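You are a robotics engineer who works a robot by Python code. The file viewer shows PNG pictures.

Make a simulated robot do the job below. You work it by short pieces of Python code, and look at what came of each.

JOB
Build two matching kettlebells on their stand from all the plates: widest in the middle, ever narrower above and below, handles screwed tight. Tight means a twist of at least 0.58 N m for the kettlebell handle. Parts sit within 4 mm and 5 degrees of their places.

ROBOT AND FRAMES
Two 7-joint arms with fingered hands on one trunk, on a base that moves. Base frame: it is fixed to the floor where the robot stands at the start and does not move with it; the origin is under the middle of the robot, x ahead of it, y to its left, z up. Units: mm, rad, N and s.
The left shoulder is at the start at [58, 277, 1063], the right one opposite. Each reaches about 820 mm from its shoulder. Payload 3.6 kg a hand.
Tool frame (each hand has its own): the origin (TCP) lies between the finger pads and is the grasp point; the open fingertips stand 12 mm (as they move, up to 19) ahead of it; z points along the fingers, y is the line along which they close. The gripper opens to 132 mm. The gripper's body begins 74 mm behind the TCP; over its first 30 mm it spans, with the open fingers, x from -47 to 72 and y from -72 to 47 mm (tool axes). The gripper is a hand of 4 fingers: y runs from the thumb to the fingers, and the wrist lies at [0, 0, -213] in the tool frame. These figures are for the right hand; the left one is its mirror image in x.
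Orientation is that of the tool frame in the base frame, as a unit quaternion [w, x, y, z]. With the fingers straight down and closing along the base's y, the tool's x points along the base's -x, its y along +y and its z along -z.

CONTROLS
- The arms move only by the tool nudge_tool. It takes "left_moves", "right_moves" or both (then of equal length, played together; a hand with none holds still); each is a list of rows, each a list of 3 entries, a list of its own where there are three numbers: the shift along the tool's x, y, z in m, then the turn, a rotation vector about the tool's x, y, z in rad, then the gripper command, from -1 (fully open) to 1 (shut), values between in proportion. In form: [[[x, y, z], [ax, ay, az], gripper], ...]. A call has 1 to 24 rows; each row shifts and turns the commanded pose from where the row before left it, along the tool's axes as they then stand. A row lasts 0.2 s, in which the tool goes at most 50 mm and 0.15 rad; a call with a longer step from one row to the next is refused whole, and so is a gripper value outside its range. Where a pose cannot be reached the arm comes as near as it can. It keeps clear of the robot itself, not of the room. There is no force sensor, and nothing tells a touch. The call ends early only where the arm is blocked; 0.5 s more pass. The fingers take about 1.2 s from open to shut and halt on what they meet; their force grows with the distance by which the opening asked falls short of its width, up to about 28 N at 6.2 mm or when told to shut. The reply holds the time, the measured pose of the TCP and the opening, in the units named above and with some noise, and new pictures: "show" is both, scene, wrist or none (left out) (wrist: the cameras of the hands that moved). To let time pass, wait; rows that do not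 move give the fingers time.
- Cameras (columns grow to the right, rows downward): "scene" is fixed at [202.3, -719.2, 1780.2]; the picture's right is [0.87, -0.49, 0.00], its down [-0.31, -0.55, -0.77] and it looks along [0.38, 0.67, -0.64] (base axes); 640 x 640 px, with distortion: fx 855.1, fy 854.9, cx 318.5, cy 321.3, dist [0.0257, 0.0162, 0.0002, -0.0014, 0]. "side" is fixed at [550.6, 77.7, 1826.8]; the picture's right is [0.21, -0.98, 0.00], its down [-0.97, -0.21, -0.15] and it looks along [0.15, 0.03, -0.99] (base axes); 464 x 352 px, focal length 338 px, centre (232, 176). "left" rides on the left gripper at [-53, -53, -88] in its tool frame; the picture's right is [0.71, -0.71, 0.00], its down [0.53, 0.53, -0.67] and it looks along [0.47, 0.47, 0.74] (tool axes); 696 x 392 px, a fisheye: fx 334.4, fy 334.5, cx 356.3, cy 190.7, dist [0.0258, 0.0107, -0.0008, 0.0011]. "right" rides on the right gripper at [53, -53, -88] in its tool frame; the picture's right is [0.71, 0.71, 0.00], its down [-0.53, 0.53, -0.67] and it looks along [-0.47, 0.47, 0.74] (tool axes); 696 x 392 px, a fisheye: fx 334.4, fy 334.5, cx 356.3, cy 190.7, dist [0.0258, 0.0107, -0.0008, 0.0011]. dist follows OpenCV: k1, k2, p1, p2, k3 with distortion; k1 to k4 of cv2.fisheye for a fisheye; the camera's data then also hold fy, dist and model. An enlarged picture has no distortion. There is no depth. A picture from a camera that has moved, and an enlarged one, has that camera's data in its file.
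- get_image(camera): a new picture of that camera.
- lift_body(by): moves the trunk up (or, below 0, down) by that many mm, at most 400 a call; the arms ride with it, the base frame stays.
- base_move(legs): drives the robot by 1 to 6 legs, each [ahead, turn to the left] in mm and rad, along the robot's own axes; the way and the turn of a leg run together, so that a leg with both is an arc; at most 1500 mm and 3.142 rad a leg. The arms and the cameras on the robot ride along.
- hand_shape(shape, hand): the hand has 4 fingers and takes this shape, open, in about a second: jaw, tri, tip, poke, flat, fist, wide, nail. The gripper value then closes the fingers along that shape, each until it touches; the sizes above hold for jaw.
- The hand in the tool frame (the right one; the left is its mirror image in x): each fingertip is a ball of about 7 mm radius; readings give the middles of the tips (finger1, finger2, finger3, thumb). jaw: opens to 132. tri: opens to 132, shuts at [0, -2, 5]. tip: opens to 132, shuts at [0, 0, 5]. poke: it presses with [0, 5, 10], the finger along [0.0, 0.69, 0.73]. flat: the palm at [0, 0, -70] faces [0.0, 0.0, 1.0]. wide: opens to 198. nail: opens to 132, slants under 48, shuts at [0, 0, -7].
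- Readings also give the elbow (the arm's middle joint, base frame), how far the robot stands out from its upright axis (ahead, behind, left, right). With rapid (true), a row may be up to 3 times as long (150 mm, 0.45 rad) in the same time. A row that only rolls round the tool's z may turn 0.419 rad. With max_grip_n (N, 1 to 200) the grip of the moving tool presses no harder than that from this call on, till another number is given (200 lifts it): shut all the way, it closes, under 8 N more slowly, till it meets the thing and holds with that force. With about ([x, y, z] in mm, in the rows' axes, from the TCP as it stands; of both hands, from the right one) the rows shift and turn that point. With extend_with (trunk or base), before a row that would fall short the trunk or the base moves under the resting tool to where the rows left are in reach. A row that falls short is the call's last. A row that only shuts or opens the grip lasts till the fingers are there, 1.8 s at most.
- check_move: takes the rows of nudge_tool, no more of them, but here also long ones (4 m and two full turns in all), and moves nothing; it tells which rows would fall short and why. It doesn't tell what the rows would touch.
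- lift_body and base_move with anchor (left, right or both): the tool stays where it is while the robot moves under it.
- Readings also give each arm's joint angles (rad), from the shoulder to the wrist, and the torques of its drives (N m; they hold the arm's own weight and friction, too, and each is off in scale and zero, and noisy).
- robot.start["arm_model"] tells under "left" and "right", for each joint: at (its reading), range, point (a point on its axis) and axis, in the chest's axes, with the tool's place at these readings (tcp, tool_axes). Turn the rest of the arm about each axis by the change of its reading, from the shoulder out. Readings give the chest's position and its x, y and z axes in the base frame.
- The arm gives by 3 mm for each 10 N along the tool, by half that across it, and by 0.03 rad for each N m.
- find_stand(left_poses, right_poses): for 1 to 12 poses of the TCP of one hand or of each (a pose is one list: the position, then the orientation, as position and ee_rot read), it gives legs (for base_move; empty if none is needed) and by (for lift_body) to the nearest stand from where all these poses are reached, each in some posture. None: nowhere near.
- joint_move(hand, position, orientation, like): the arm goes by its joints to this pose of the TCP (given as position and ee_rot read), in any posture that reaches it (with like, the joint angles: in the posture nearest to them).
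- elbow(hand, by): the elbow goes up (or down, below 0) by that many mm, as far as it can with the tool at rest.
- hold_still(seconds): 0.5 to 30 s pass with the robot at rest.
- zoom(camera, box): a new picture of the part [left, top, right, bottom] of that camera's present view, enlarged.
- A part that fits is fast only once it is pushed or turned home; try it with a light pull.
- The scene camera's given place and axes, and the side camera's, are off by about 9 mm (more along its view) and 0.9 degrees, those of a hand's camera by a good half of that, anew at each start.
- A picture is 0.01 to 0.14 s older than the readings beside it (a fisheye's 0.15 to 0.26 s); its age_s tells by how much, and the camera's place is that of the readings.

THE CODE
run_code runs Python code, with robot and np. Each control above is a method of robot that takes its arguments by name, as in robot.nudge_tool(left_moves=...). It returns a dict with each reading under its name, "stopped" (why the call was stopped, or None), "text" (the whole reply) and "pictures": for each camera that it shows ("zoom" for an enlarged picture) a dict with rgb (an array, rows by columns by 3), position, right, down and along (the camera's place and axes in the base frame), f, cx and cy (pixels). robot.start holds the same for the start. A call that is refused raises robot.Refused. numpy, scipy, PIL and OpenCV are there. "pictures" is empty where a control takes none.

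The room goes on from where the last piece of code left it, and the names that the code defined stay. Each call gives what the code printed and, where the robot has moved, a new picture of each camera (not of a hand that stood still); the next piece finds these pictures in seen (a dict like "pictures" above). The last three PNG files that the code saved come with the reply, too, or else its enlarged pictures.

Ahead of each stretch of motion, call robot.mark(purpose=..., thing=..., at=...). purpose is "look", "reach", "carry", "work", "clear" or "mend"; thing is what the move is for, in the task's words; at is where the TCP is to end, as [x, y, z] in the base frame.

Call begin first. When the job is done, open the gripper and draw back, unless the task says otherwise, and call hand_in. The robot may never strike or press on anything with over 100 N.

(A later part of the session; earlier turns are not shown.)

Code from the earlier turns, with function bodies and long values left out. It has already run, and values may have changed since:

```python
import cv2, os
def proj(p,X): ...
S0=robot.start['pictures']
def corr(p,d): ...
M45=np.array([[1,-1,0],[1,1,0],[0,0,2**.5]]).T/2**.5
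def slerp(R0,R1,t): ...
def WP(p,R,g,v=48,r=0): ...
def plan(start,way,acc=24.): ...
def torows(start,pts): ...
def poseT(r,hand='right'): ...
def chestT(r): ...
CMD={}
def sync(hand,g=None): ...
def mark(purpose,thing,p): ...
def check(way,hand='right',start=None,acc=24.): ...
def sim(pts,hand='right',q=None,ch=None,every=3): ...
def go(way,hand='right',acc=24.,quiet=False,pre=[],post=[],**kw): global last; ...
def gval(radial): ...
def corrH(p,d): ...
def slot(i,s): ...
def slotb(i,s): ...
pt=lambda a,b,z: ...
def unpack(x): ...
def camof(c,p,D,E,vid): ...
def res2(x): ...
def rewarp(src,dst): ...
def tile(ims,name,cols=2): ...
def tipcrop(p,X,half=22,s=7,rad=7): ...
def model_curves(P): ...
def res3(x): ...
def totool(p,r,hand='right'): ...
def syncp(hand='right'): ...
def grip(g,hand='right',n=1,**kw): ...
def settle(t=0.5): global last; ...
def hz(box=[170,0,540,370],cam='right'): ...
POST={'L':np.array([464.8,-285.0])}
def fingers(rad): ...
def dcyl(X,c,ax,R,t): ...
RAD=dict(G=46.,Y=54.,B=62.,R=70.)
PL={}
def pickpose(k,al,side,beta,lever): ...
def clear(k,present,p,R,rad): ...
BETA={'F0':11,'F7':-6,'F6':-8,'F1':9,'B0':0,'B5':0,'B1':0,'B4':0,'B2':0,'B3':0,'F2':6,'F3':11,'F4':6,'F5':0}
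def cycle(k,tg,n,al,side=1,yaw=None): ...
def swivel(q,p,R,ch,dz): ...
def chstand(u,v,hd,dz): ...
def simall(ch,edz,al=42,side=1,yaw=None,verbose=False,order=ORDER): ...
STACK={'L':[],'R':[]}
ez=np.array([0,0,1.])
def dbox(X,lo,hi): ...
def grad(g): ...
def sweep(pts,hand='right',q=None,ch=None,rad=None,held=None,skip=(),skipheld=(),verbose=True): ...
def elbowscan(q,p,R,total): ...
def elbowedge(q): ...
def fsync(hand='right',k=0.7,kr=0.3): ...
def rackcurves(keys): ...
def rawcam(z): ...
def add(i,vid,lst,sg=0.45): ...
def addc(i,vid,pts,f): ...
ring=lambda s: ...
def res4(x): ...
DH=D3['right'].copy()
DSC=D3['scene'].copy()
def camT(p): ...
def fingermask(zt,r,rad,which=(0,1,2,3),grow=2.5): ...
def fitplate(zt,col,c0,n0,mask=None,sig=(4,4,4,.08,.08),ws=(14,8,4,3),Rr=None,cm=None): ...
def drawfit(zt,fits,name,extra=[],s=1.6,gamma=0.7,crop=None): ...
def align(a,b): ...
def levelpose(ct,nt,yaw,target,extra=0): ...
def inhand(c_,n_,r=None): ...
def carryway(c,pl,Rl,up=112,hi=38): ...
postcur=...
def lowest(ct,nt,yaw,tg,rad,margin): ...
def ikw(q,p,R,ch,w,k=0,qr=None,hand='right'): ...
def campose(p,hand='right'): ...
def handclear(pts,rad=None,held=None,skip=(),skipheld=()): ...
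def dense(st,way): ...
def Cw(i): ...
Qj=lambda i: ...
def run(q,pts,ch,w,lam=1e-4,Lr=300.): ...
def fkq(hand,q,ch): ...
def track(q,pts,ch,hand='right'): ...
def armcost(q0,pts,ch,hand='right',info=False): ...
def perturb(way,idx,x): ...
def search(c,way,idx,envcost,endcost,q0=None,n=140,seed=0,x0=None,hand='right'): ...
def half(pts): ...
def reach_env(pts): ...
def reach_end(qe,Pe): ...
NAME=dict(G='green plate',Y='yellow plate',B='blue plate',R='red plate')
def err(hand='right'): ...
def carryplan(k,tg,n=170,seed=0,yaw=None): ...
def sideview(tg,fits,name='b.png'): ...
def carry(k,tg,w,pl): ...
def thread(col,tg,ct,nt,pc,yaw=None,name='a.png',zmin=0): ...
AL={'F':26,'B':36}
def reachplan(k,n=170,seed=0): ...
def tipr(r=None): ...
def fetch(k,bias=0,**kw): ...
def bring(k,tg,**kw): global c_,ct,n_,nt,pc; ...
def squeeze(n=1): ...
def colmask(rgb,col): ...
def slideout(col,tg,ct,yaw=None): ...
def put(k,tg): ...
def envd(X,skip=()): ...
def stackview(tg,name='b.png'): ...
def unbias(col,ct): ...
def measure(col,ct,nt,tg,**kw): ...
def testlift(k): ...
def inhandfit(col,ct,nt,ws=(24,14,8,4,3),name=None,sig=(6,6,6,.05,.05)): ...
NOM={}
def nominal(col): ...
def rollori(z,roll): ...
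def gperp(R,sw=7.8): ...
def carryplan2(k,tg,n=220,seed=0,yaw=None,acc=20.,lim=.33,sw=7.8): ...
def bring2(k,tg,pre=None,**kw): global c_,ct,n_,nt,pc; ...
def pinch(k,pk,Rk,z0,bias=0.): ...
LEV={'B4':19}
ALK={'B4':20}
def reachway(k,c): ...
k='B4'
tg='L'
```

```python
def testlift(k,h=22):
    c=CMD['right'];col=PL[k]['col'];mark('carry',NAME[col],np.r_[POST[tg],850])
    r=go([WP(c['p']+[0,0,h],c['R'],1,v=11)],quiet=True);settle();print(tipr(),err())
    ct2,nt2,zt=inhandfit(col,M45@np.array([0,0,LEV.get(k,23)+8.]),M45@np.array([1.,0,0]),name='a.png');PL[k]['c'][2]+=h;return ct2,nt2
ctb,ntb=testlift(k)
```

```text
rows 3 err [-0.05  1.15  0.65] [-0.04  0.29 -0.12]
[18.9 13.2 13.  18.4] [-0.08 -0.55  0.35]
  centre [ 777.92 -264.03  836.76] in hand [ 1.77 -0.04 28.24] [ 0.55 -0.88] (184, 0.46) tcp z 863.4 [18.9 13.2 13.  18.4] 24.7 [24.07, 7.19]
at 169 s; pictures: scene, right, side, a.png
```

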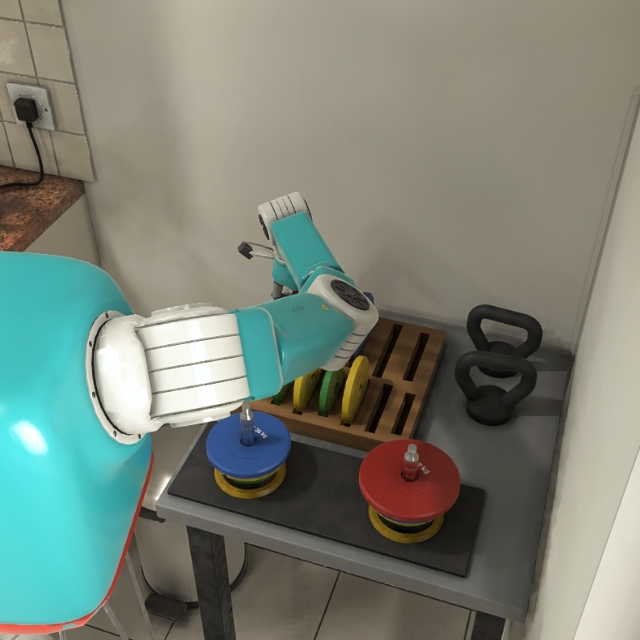

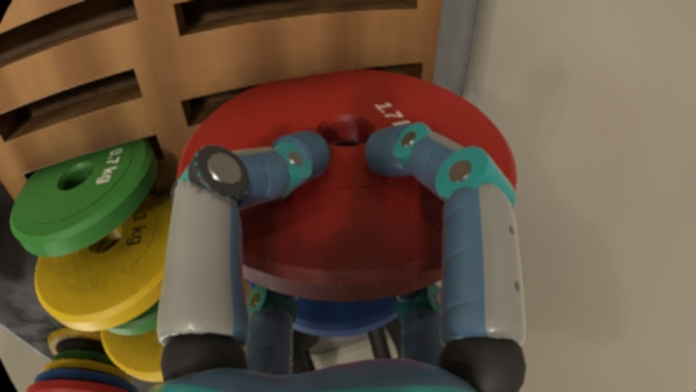

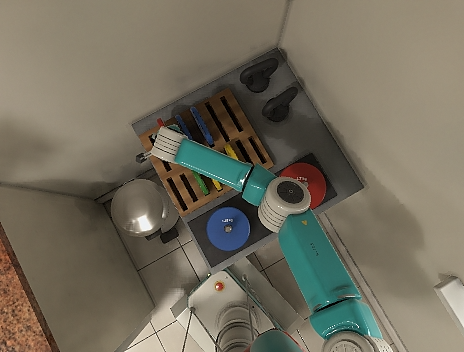

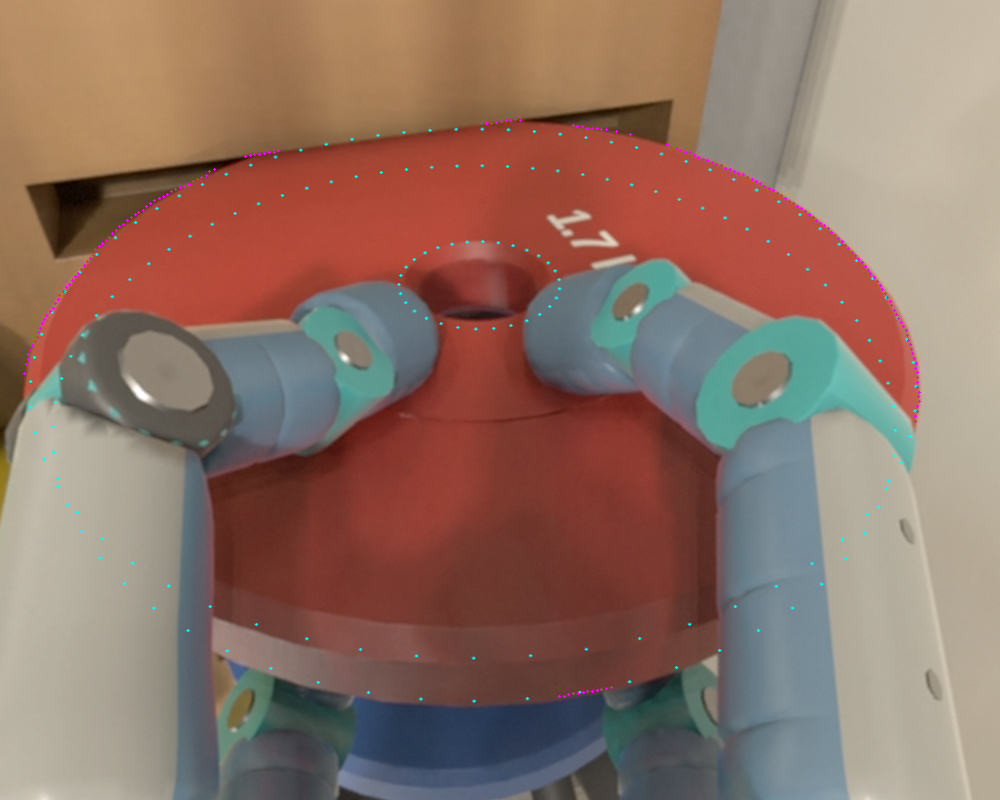

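```python
s_=np.radians(7);NOM['R']=(M45@np.array([-1.,-1,28.]),M45@np.array([np.cos(s_),0,np.sin(s_)]))
print(bring2(k,tg,lim=.38,sw=0))
```

```text
18 rows: every row is in reach
  cost 10.3
   {'margin': array([0.58, 0.97, 1.88, 0.3 , 2.01, 0.54, 0.79]), 'edge': -677, 'torso': 109, 'arm': 95, 'dqmax': np.float64(0.29), 'qend': array([-0.49,  0.82, -0.5 ,  1.97,  0.58,  0.59,  2.21]), 'elbow': array([ 100., -609., 1038.])}
  sweep bad 0 elbow edge v -677 end elbow [ 102. -609. 1038.] jmargin 0.3 4 hand-postL:13@14 plate-B3:32@3 hand-stackL:55@14 plate-postL:64@11 plate-B2:74@3 plate-F5:74@5
   rows 18 err [ 3.67  2.65 -0.18] [-0.49  0.73  0.05]
  tips [18.9 13.2 13.  18.4] 24.8 [-0.485, 0.799, -0.487, 1.974, 0.581, 0.545, 2.213]
  plate [ 474.46 -281.17  914.03] normal [-2.34 -2.33] in hand [-0.2  -0.6  33.19] [0.25 2.86] (263, 0.49, array([0.1, 0.2, 0.1]), array([0.1, 0.1])) cam err [ 5.79  1.76 -0.91]
True
at 174 s; pictures: scene, right, side, a.png, b.png
```

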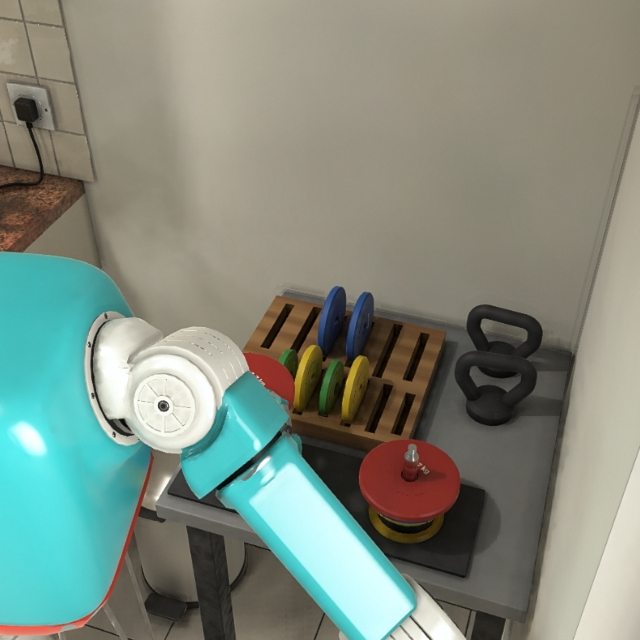

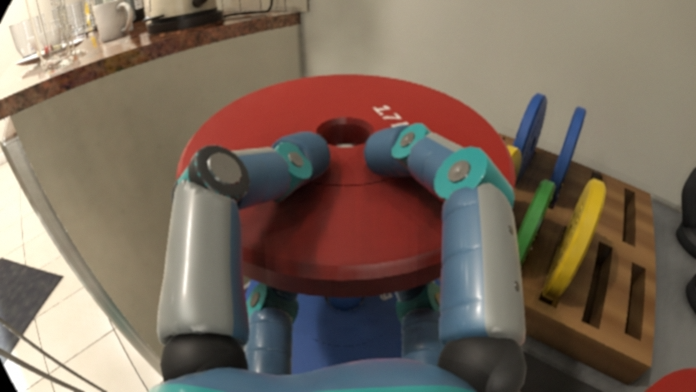

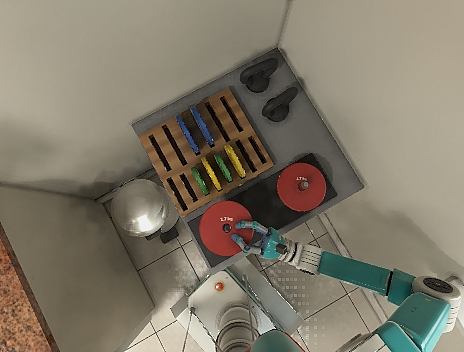

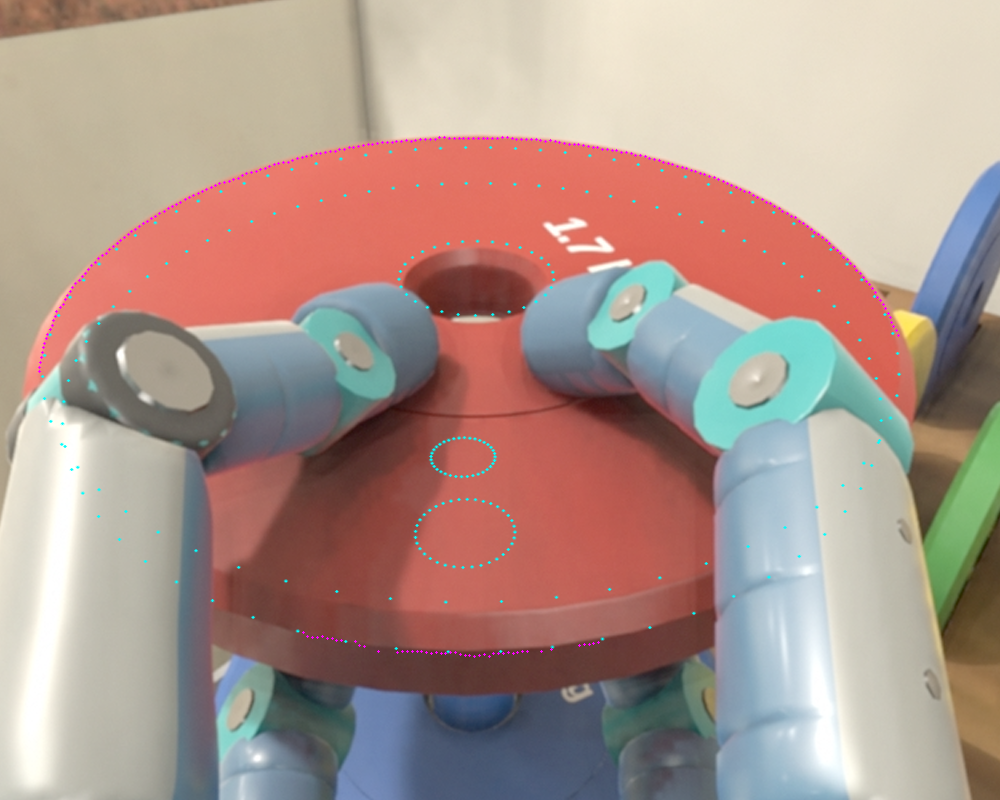

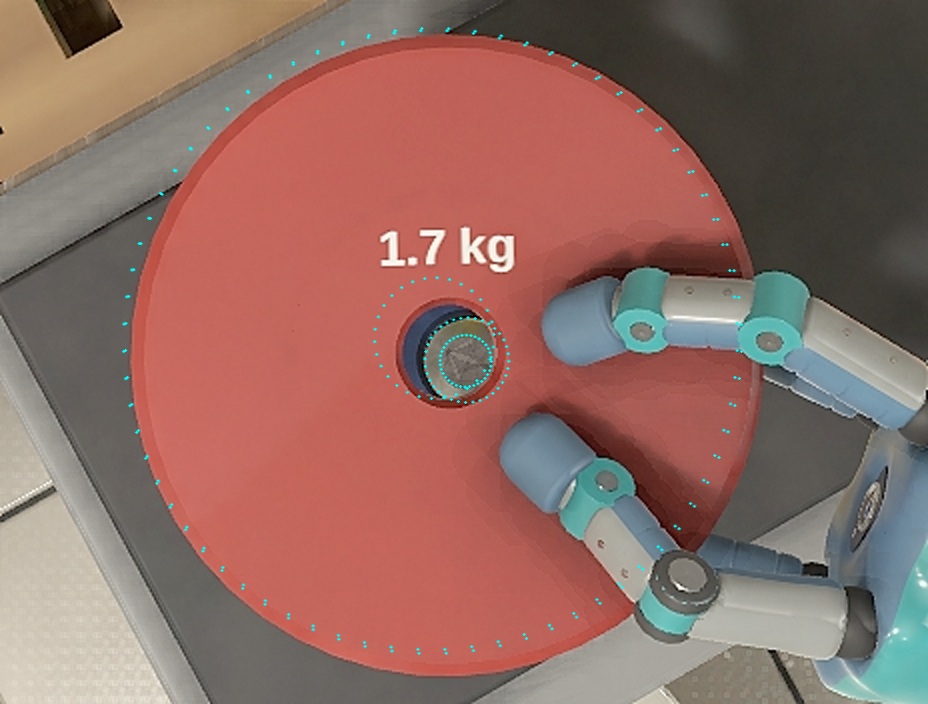

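```python
s_=np.radians(2.5)
ct,nt,c_,n_,pc,Rc=measure('R',M45@np.array([0.3,-.5,28.5]),M45@np.array([np.cos(s_),0,np.sin(s_)]),tg);sideview(tg,[('R',c_,n_,[])])
```

```text
  plate [ 471.85 -284.21  913.78] normal [-3.21 -3.53] in hand [-0.03  0.05 29.23] [0.62 1.42] (273, 0.38, array([0.1, 0.1, 0.1]), array([0.1, 0.1])) cam err [ 5.79  1.76 -0.91]
at 174 s; pictures: a.png, b.png
```

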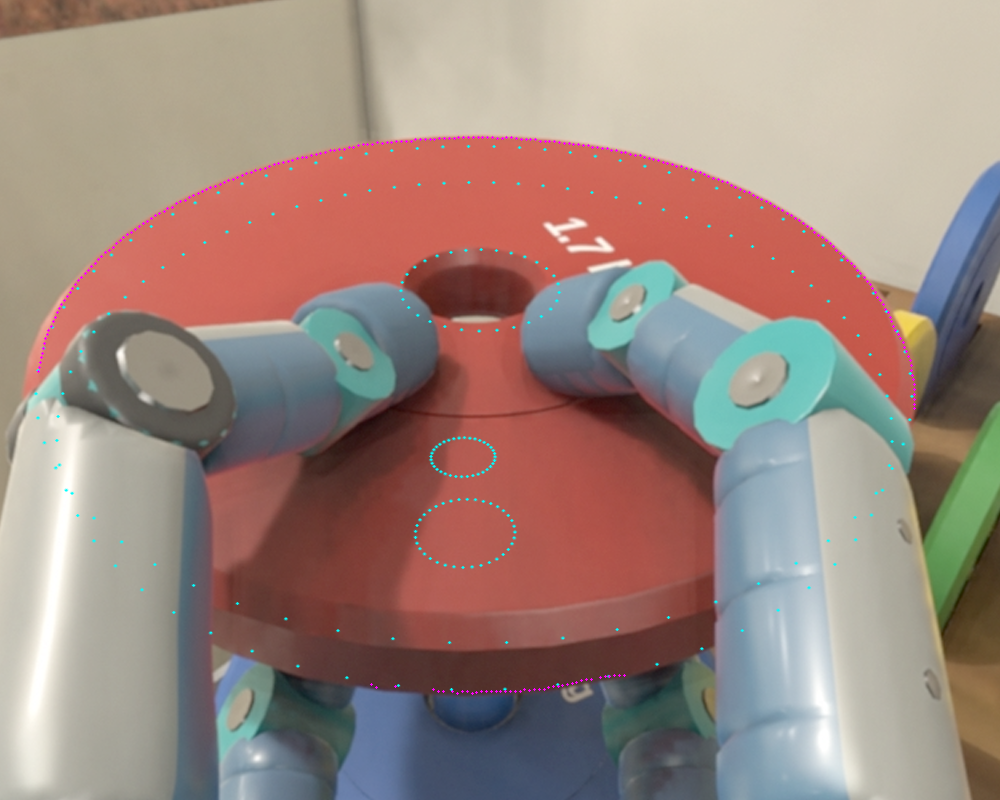

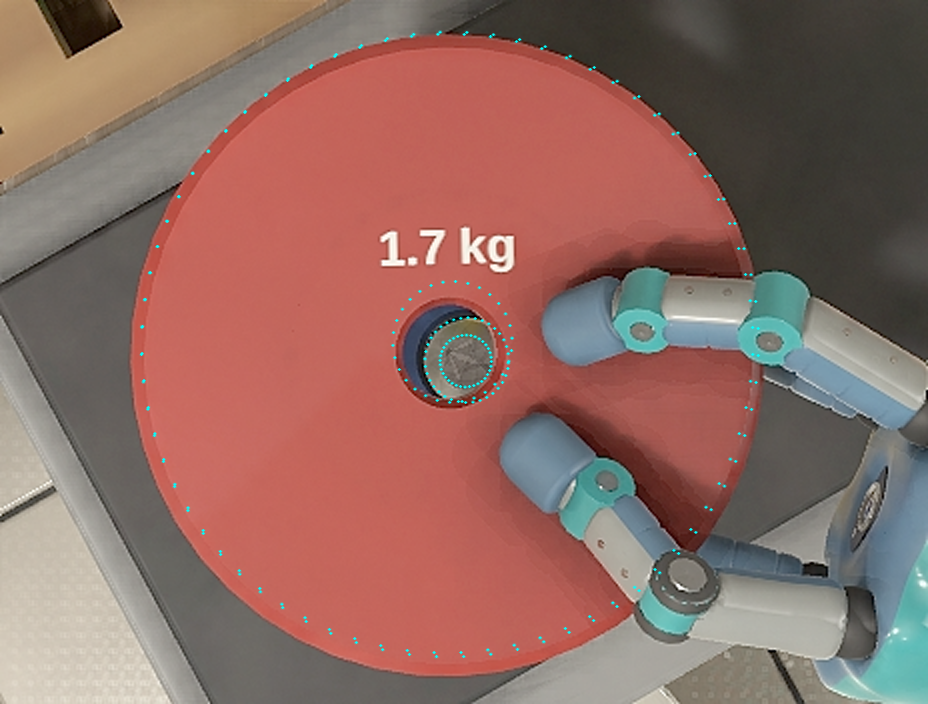

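```python
def avgpose(n=5,hand='right'):
    P=[campose(robot.get_image(camera=hand)['pictures'][hand]) for _ in range(n)]
    return np.mean([p for p,R in P],0),np.std([p for p,R in P],0)
pc,sd=avgpose();print(pc-CMD['right']['p'],sd,err())
print(put(k,tg),STACK)
```

```text
[ 5.79  1.76 -0.91] [0. 0. 0.] [ 4.01  2.88 -0.58]
  release at 859.0 {'table': 69, 'mat': 64, 'stackL': 3, 'stackR': 80}
   {'margin': array([0.64, 1.17, 2.01, 0.51, 2.27, 1.44, 0.79]), 'edge': -676, 'torso': 148, 'arm': 87, 'dqmax': np.float64(0.05), 'qend': array([-0.44,  0.77, -0.55,  1.83,  0.55,  0.57,  2.22]), 'elbow': array([ 106., -596., 1022.])}
   rows 7 err [-1.13 -1.61  1.45] [-0.38  0.15  0.13]
   down err [-1.21 -1.67  2.26] [[18.9, 0.0, 4.1], [-0.2, 13.2, 3.8], [-13.0, -0.5, 5.0], [0.2, -18.4, 3.9]] [3.93, 4.7, 5.25, 10.59, -0.46, 4.36, 0.04]
   slide [19. 38. 55.] [np.float64(-5.0), np.float64(-13.0), np.float64(-14.0)]
   rows 6 err [-2.52  1.23  1.62] [-0.18 -0.36  0.16]
  out True [-0.583, 0.866, -0.579, 1.803, 0.527, 0.773, 2.229] [  80. -621. 1060.]
True {'L': ['G', 'Y', 'B', 'R'], 'R': ['G', 'Y', 'B', 'R']}
at 178 s; pictures: scene, right, side, a.png, b.png
```

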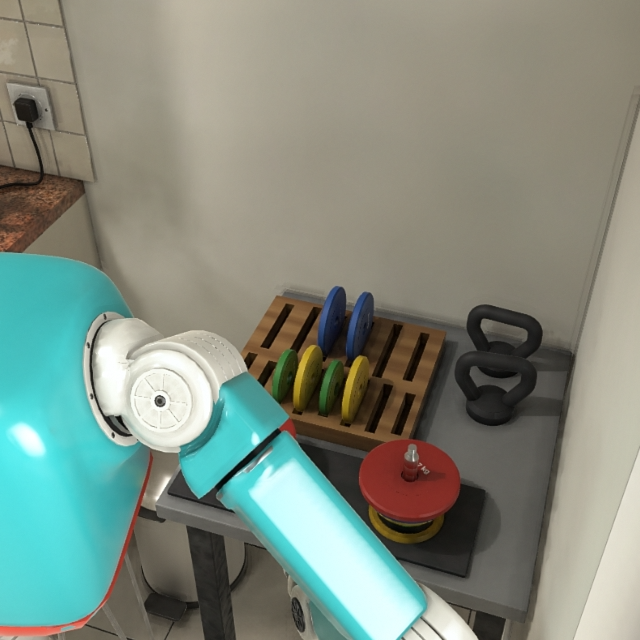

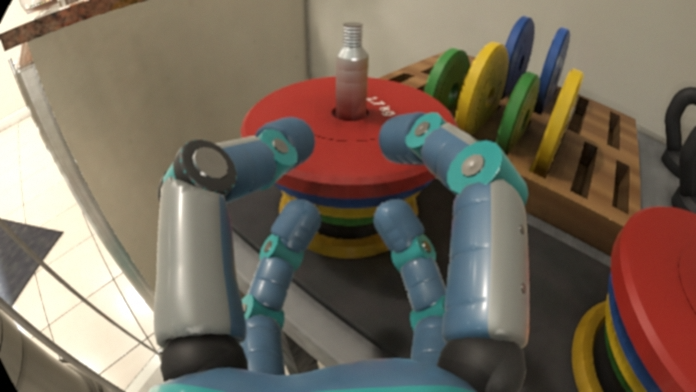

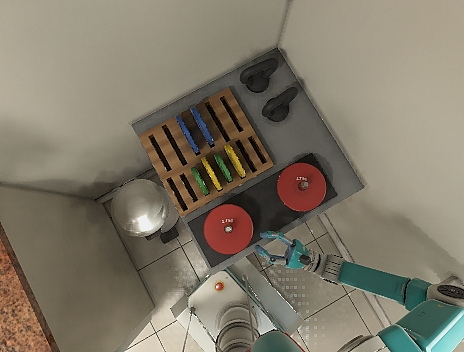

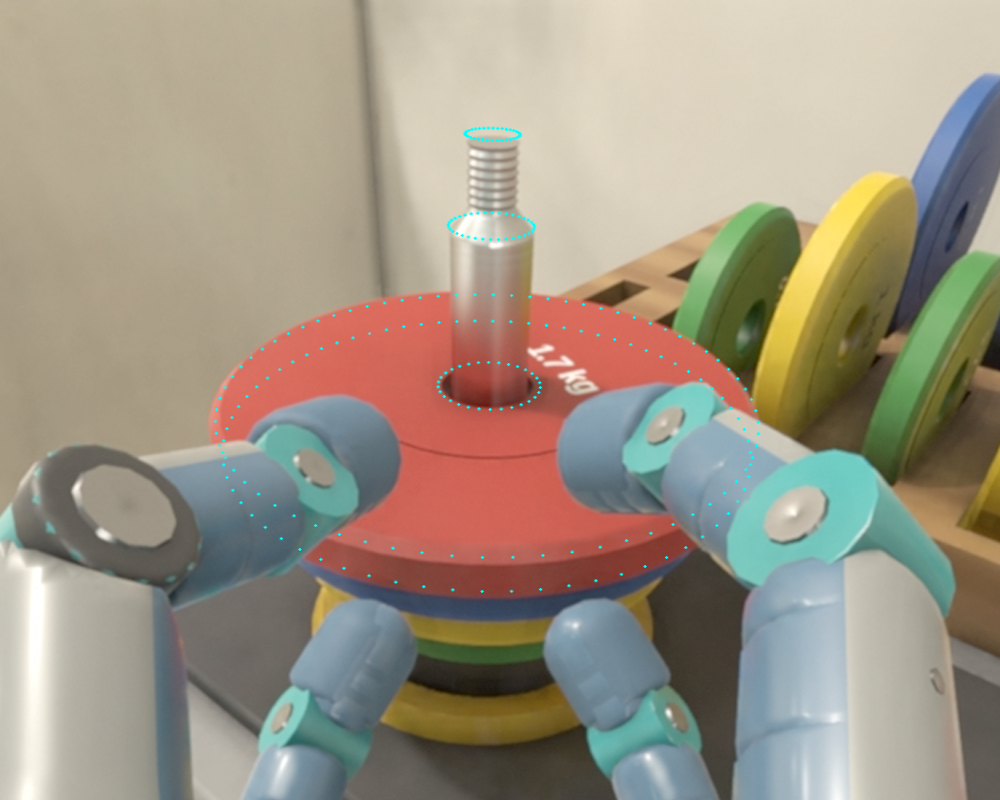

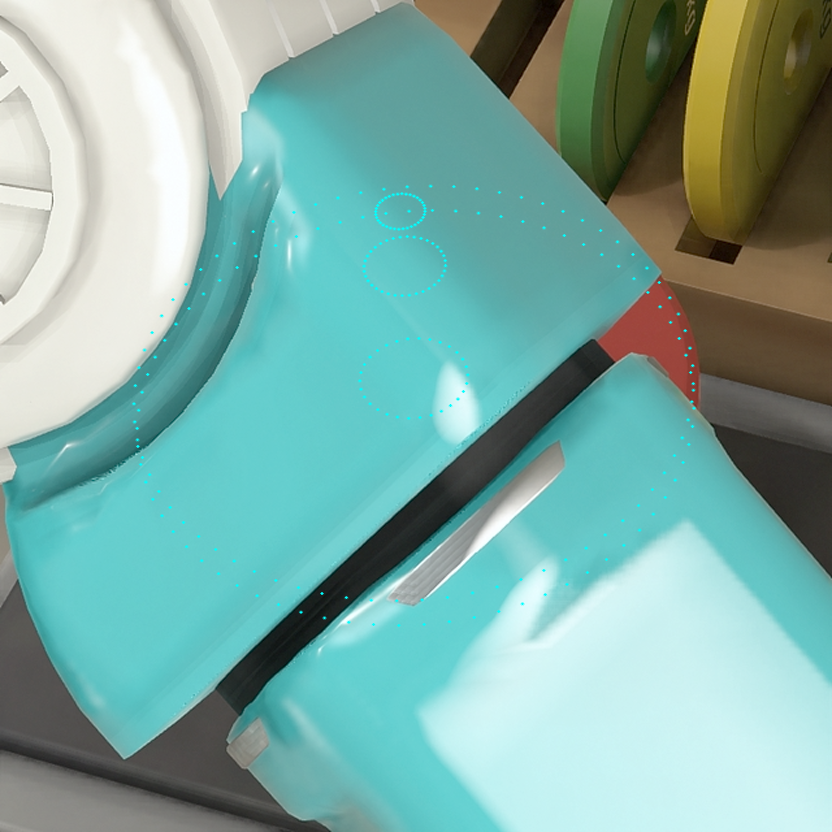

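```python
for kk in('B2','B3'): LEV[kk]=21;ALK[kk]=21
s_=np.radians(2.);NOM['B']=(M45@np.array([0,0,28.5]),M45@np.array([np.cos(s_),0,np.sin(s_)]))
k='B2';tg='R';print(fetch(k))
```

```text
14 rows: every row is in reach
  cost 8.7 [-0.02  1.04  0.18 -0.05 -0.11  0.13 -0.14  0.47 -0.12 -0.82 -0.23 -0.2  -0.82  0.44 -0.33 -0.3  -0.02  0.06] 
   {'margin': array([0.48, 1.26, 1.88, 0.28, 1.96, 0.72, 0.81]), 'edge': -700, 'torso': 151, 'arm': 121, 'dqmax': np.float64(0.3), 'qend': array([ 0.75,  0.9 , -0.69,  1.35,  0.9 , -1.28,  1.48]), 'elbow': array([ 419., -524., 1116.])}
  sweep bad 0 elbow edge v -699 end elbow [ 418. -522. 1113.] jmargin 0.28 4 hand-stackL:18@0 hand-postL:24@3 hand-B2:28@13 hand-B3:35@13 hand-F4:46@7 hand-F2:50@8
   rows 14 err [-4.41 -0.53  1.68] [ 0.01 -0.21 -0.12]
   pre err [-3.6  -1.59  2.06] [0.726, 0.897, -0.658, 1.374, 0.88, -1.297, 1.484]
   rows 5 err [-0.89  0.67 -1.37] [-0.09 -0.11 -0.22]
   at plate err [-0.32  0.45 -2.24]
   rows 2 err [ 1.15 -0.19 -3.27] [-0.11 -0.1  -0.14]
   t 186.3 [17.3 16.2 15.4 16.1] 27.6 [2.7, 3.2, 2.8, 3.2]
True
at 186 s; pictures: scene, right, side, a.png
```

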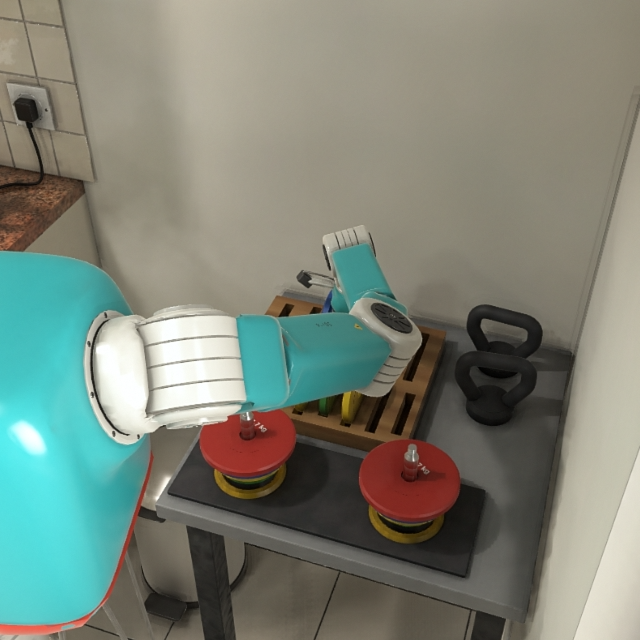

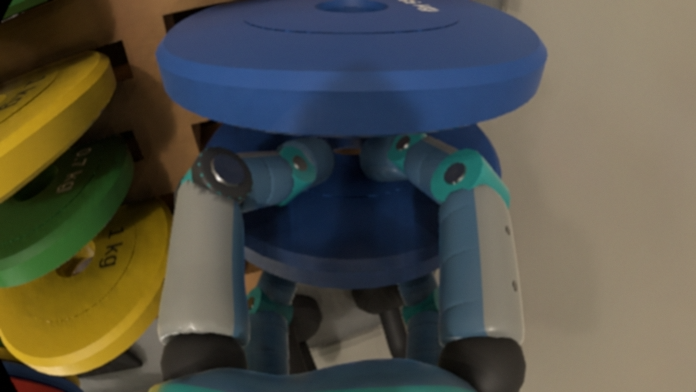

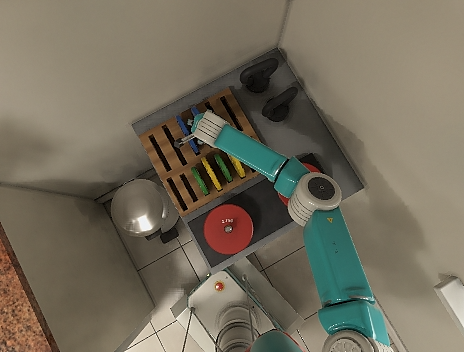

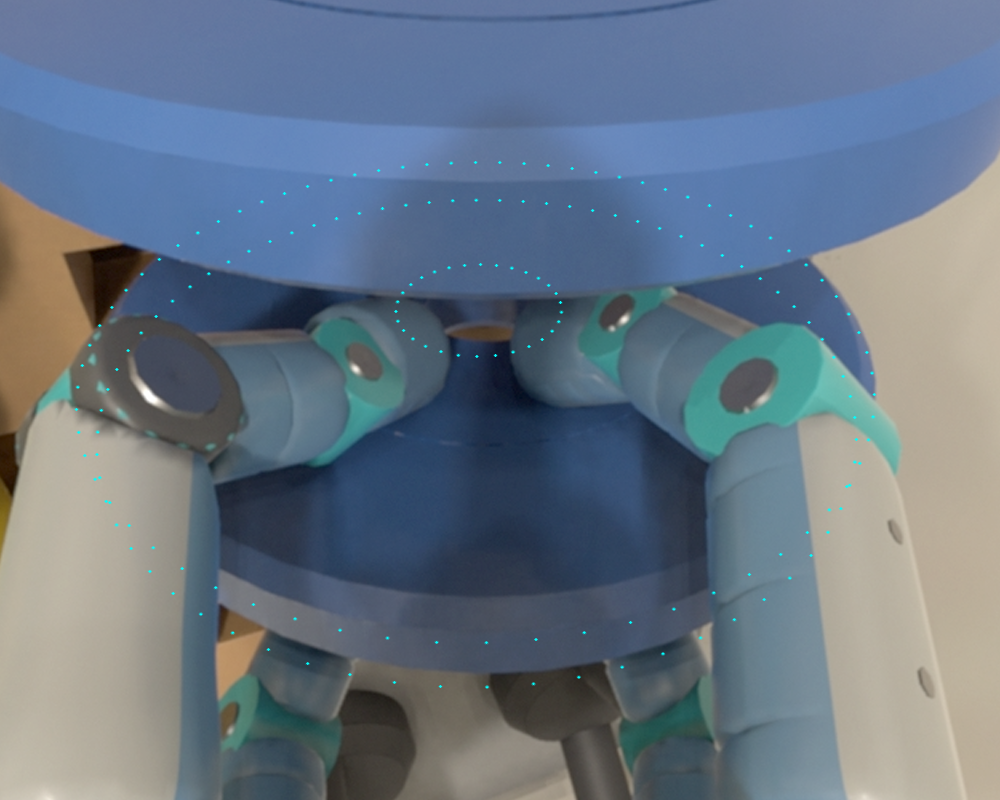

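```python
NOM['B']=(M45@np.array([0,0,25.]),M45@np.array([np.cos(s_),0,np.sin(s_)]))
print(bring2(k,tg,lim=.42,sw=0))
```

```text
19 rows: every row is in reach
  cost 10.7
   {'margin': array([0.3 , 0.8 , 1.88, 0.35, 1.88, 0.65, 0.62]), 'edge': -702, 'torso': 91, 'arm': 127, 'dqmax': np.float64(0.23), 'qend': array([-0.83,  0.39,  0.13,  1.96,  0.55,  0.42,  2.31]), 'elbow': array([ -31., -525., 1038.])}
  sweep bad 0 elbow edge v -704 end elbow [ -31. -523. 1037.] jmargin 0.3 1 hand-postR:13@15 plate-B3:25@0 hand-stackR:44@15 plate-postR:59@14 hand-B3:67@0 arm-wall:68@8
   rows 20 err [-3.11  1.06 -0.73] [ 0.15  0.64 -0.44]
  tips [15.9 16.  15.4 15.3] 27.2 [-0.84, 0.37, 0.148, 1.988, 0.522, 0.389, 2.332]
  plate [ 467.75 -531.18  912.35] normal [-0.77 -0.04] in hand [-2.12 -2.62 29.23] [-0.17  0.7 ] (186, 0.46, array([0.3, 0.2, 0.1]), array([0.1, 0.2])) cam err [-0.85  0.64  0.58]
True
at 191 s; pictures: scene, right, side, a.png, b.png
```

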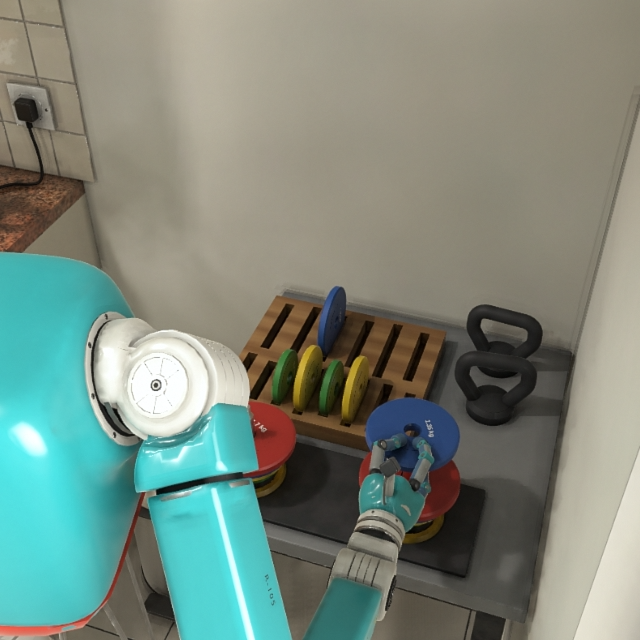

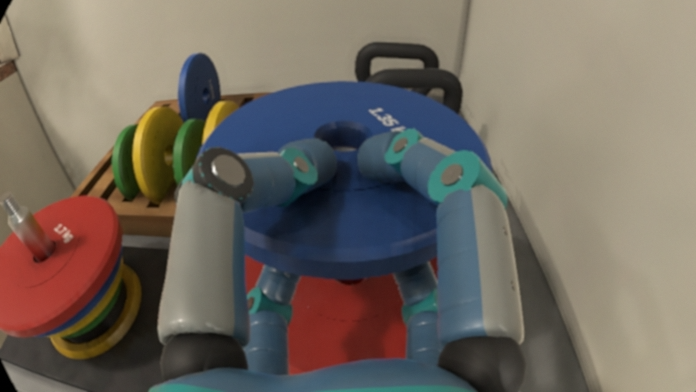

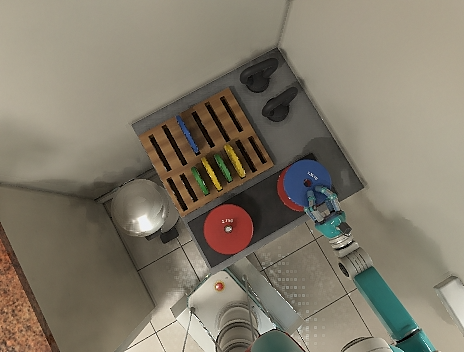

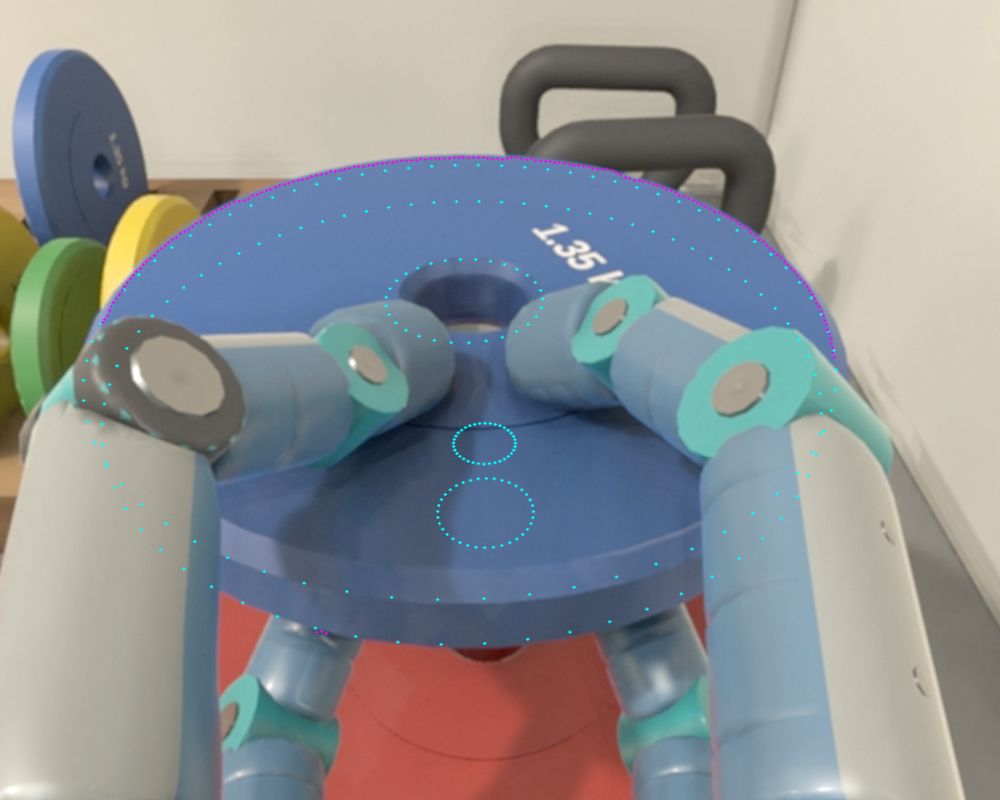

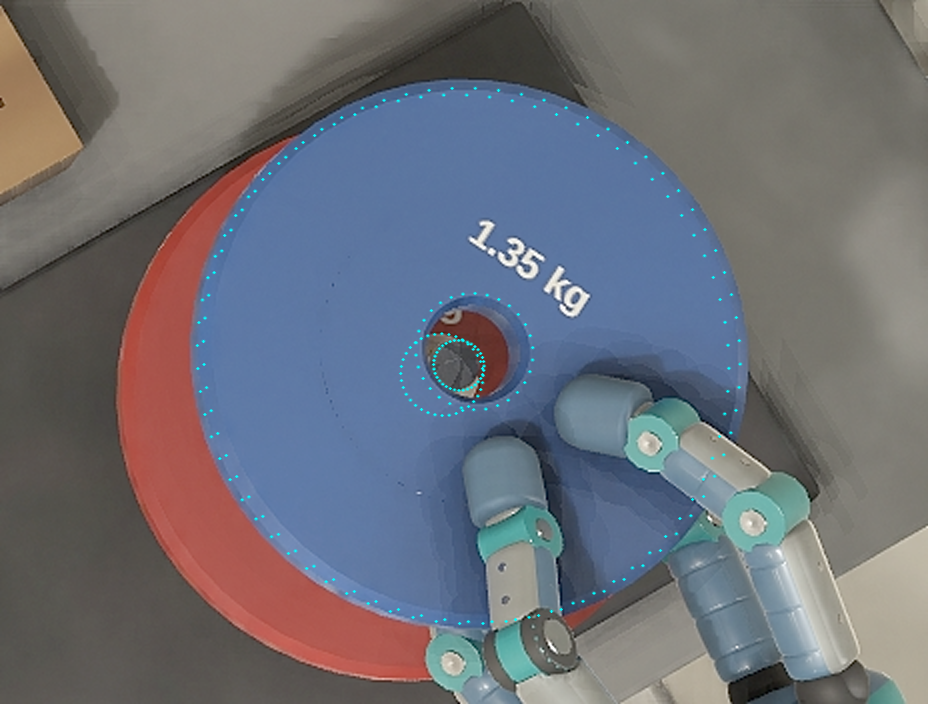

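```python
print(put(k,tg),STACK)
```

```text
release at 872.0 {'table': 91, 'mat': 83, 'stackL': 152, 'stackR': 3}
   {'margin': array([0.32, 0.79, 2.43, 0.56, 2.34, 1.51, 0.65]), 'edge': -589, 'torso': 90, 'arm': 124, 'dqmax': np.float64(0.04), 'qend': array([-0.78,  0.39,  0.09,  1.82,  0.5 ,  0.49,  2.35]), 'elbow': array([ -19., -524., 1026.])}
   rows 4 err [-0.46  1.03 -0.76] [0.26 0.16 0.04]
   down err [-0.31  0.12 -0.26] [[16.2, 0.4, 3.7], [0.0, 16.0, 3.5], [-15.4, -0.5, 2.8], [-0.1, -15.3, 2.2]] [-0.52, 6.16, 6.84, 8.89, 0.41, 3.64, 0.14]
   slide [16. 33. 47.] [np.float64(-1.0), np.float64(-6.0), np.float64(-13.0)]
   rows 6 err [ 0.2   0.72 -1.13] [ 0.16 -0.24 -0.07]
  out True [-0.935, 0.379, 0.035, 1.798, 0.445, 0.688, 2.393] [ -59. -517. 1058.]
True {'L': ['G', 'Y', 'B', 'R'], 'R': ['G', 'Y', 'B', 'R', 'B']}
at 195 s; pictures: scene, right, side, a.png, b.png
```

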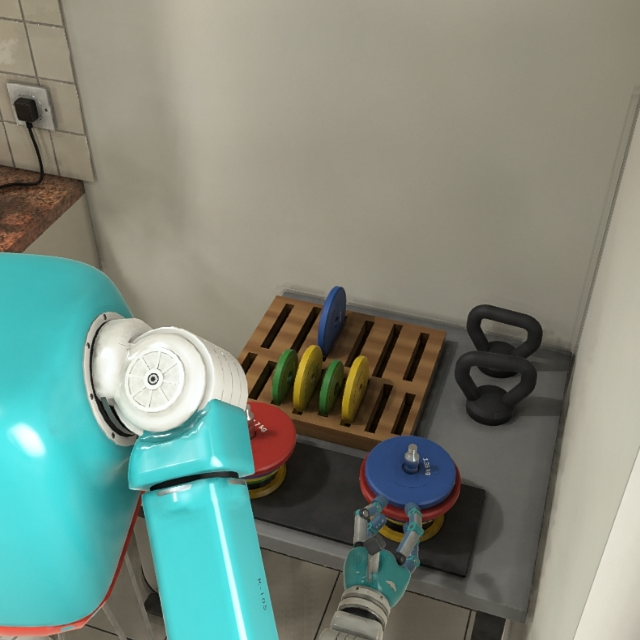

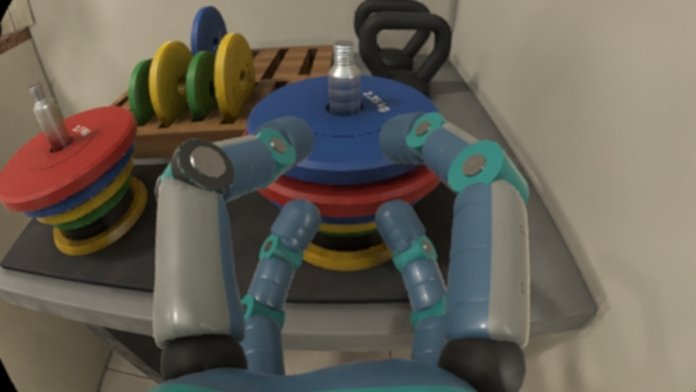

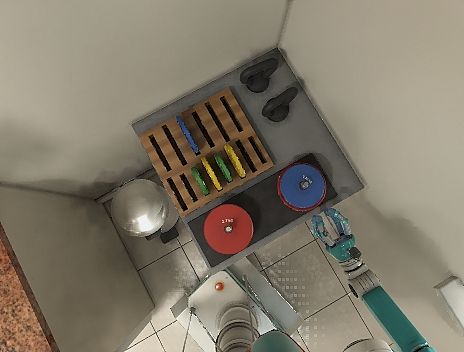

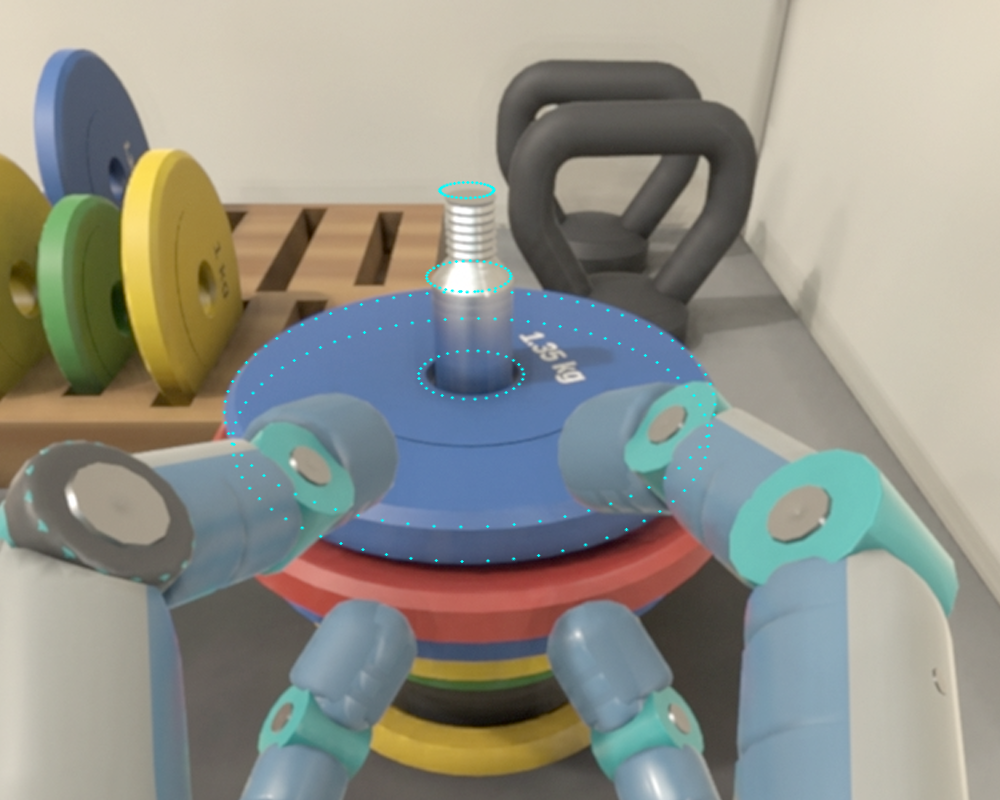

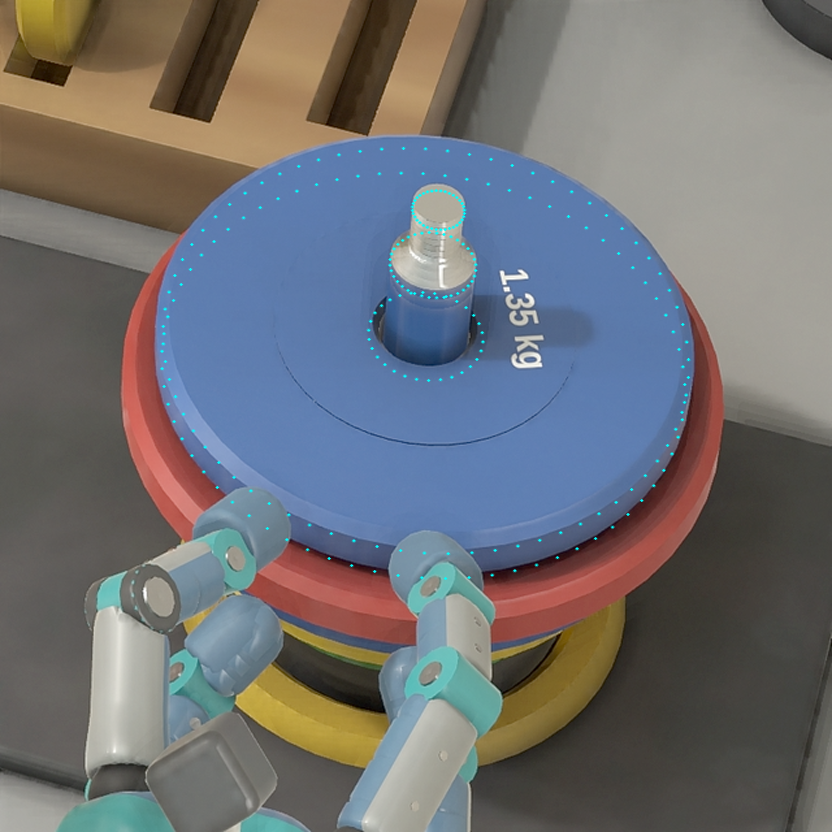

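```python
def scenez(p,h=70):
    s=camT(corr(S0['scene'],DSC));u_,v_=proj(s,p);return camT(corr(robot.zoom(camera='scene',box=[int(u_-h),int(v_-h),int(u_+h),int(v_+h)])['pictures']['zoom'],DSC))
def checktop(tg):
    n=len(STACK[tg])-1;col=STACK[tg][-1];c0=np.r_[POST[tg],777.8+15*n]
    raw=robot.zoom(camera='right',box=[170,0,540,370])['pictures']['zoom'];p,R=campose(raw);zt=camT(corrH(raw,DH))
    X,rs=fingers(tipr().mean());m=np.zeros(zt['rgb'].shape[:2],np.uint8)
    for x,rr in zip(X[:84],rs[:84]):
        w=p+R@x;d=(w-zt['position'])@zt['along']
        if d>8: cv2.circle(m,tuple(int(v) for v in proj(zt,w)),int((rr+2.5)*zt['f']/d),1,-1)
    c_,n_,E,info=fitplate(zt,col,c0,ez,m,sig=(1.5,1.5,4,.08,.08),ws=(10,6,4,3));print('hand',c_-c0,np.degrees(n_[:2]),info);drawfit(zt,[(col,c_,n_,E)],'a.png',postcur(tg),crop=(60,0,1060,800))
    zs=scenez(np.r_[POST[tg],815]);c_,n_,E,info=fitplate(zs,col,c0,ez,None,sig=(1,1,4,.08,.08),ws=(10,6,4,3));print('scene',c_-c0,np.degrees(n_[:2]),info);drawfit(zs,[(col,c_,n_,E)],'b.png',postcur(tg),1.3)
checktop('R')
```

```text
hand [ 2.92  0.21 -1.93] [0.56 0.54] (110, 0.44, array([0.6, 0.4, 0.3]), array([0.2, 0.3]))
scene [-9.97 -1.32 14.77] [ 0.84 -0.01] (255, 0.44, array([0.8, 0.2, 0.9]), array([0.1, 0.2]))
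at 195 s; pictures: a.png, b.png
```

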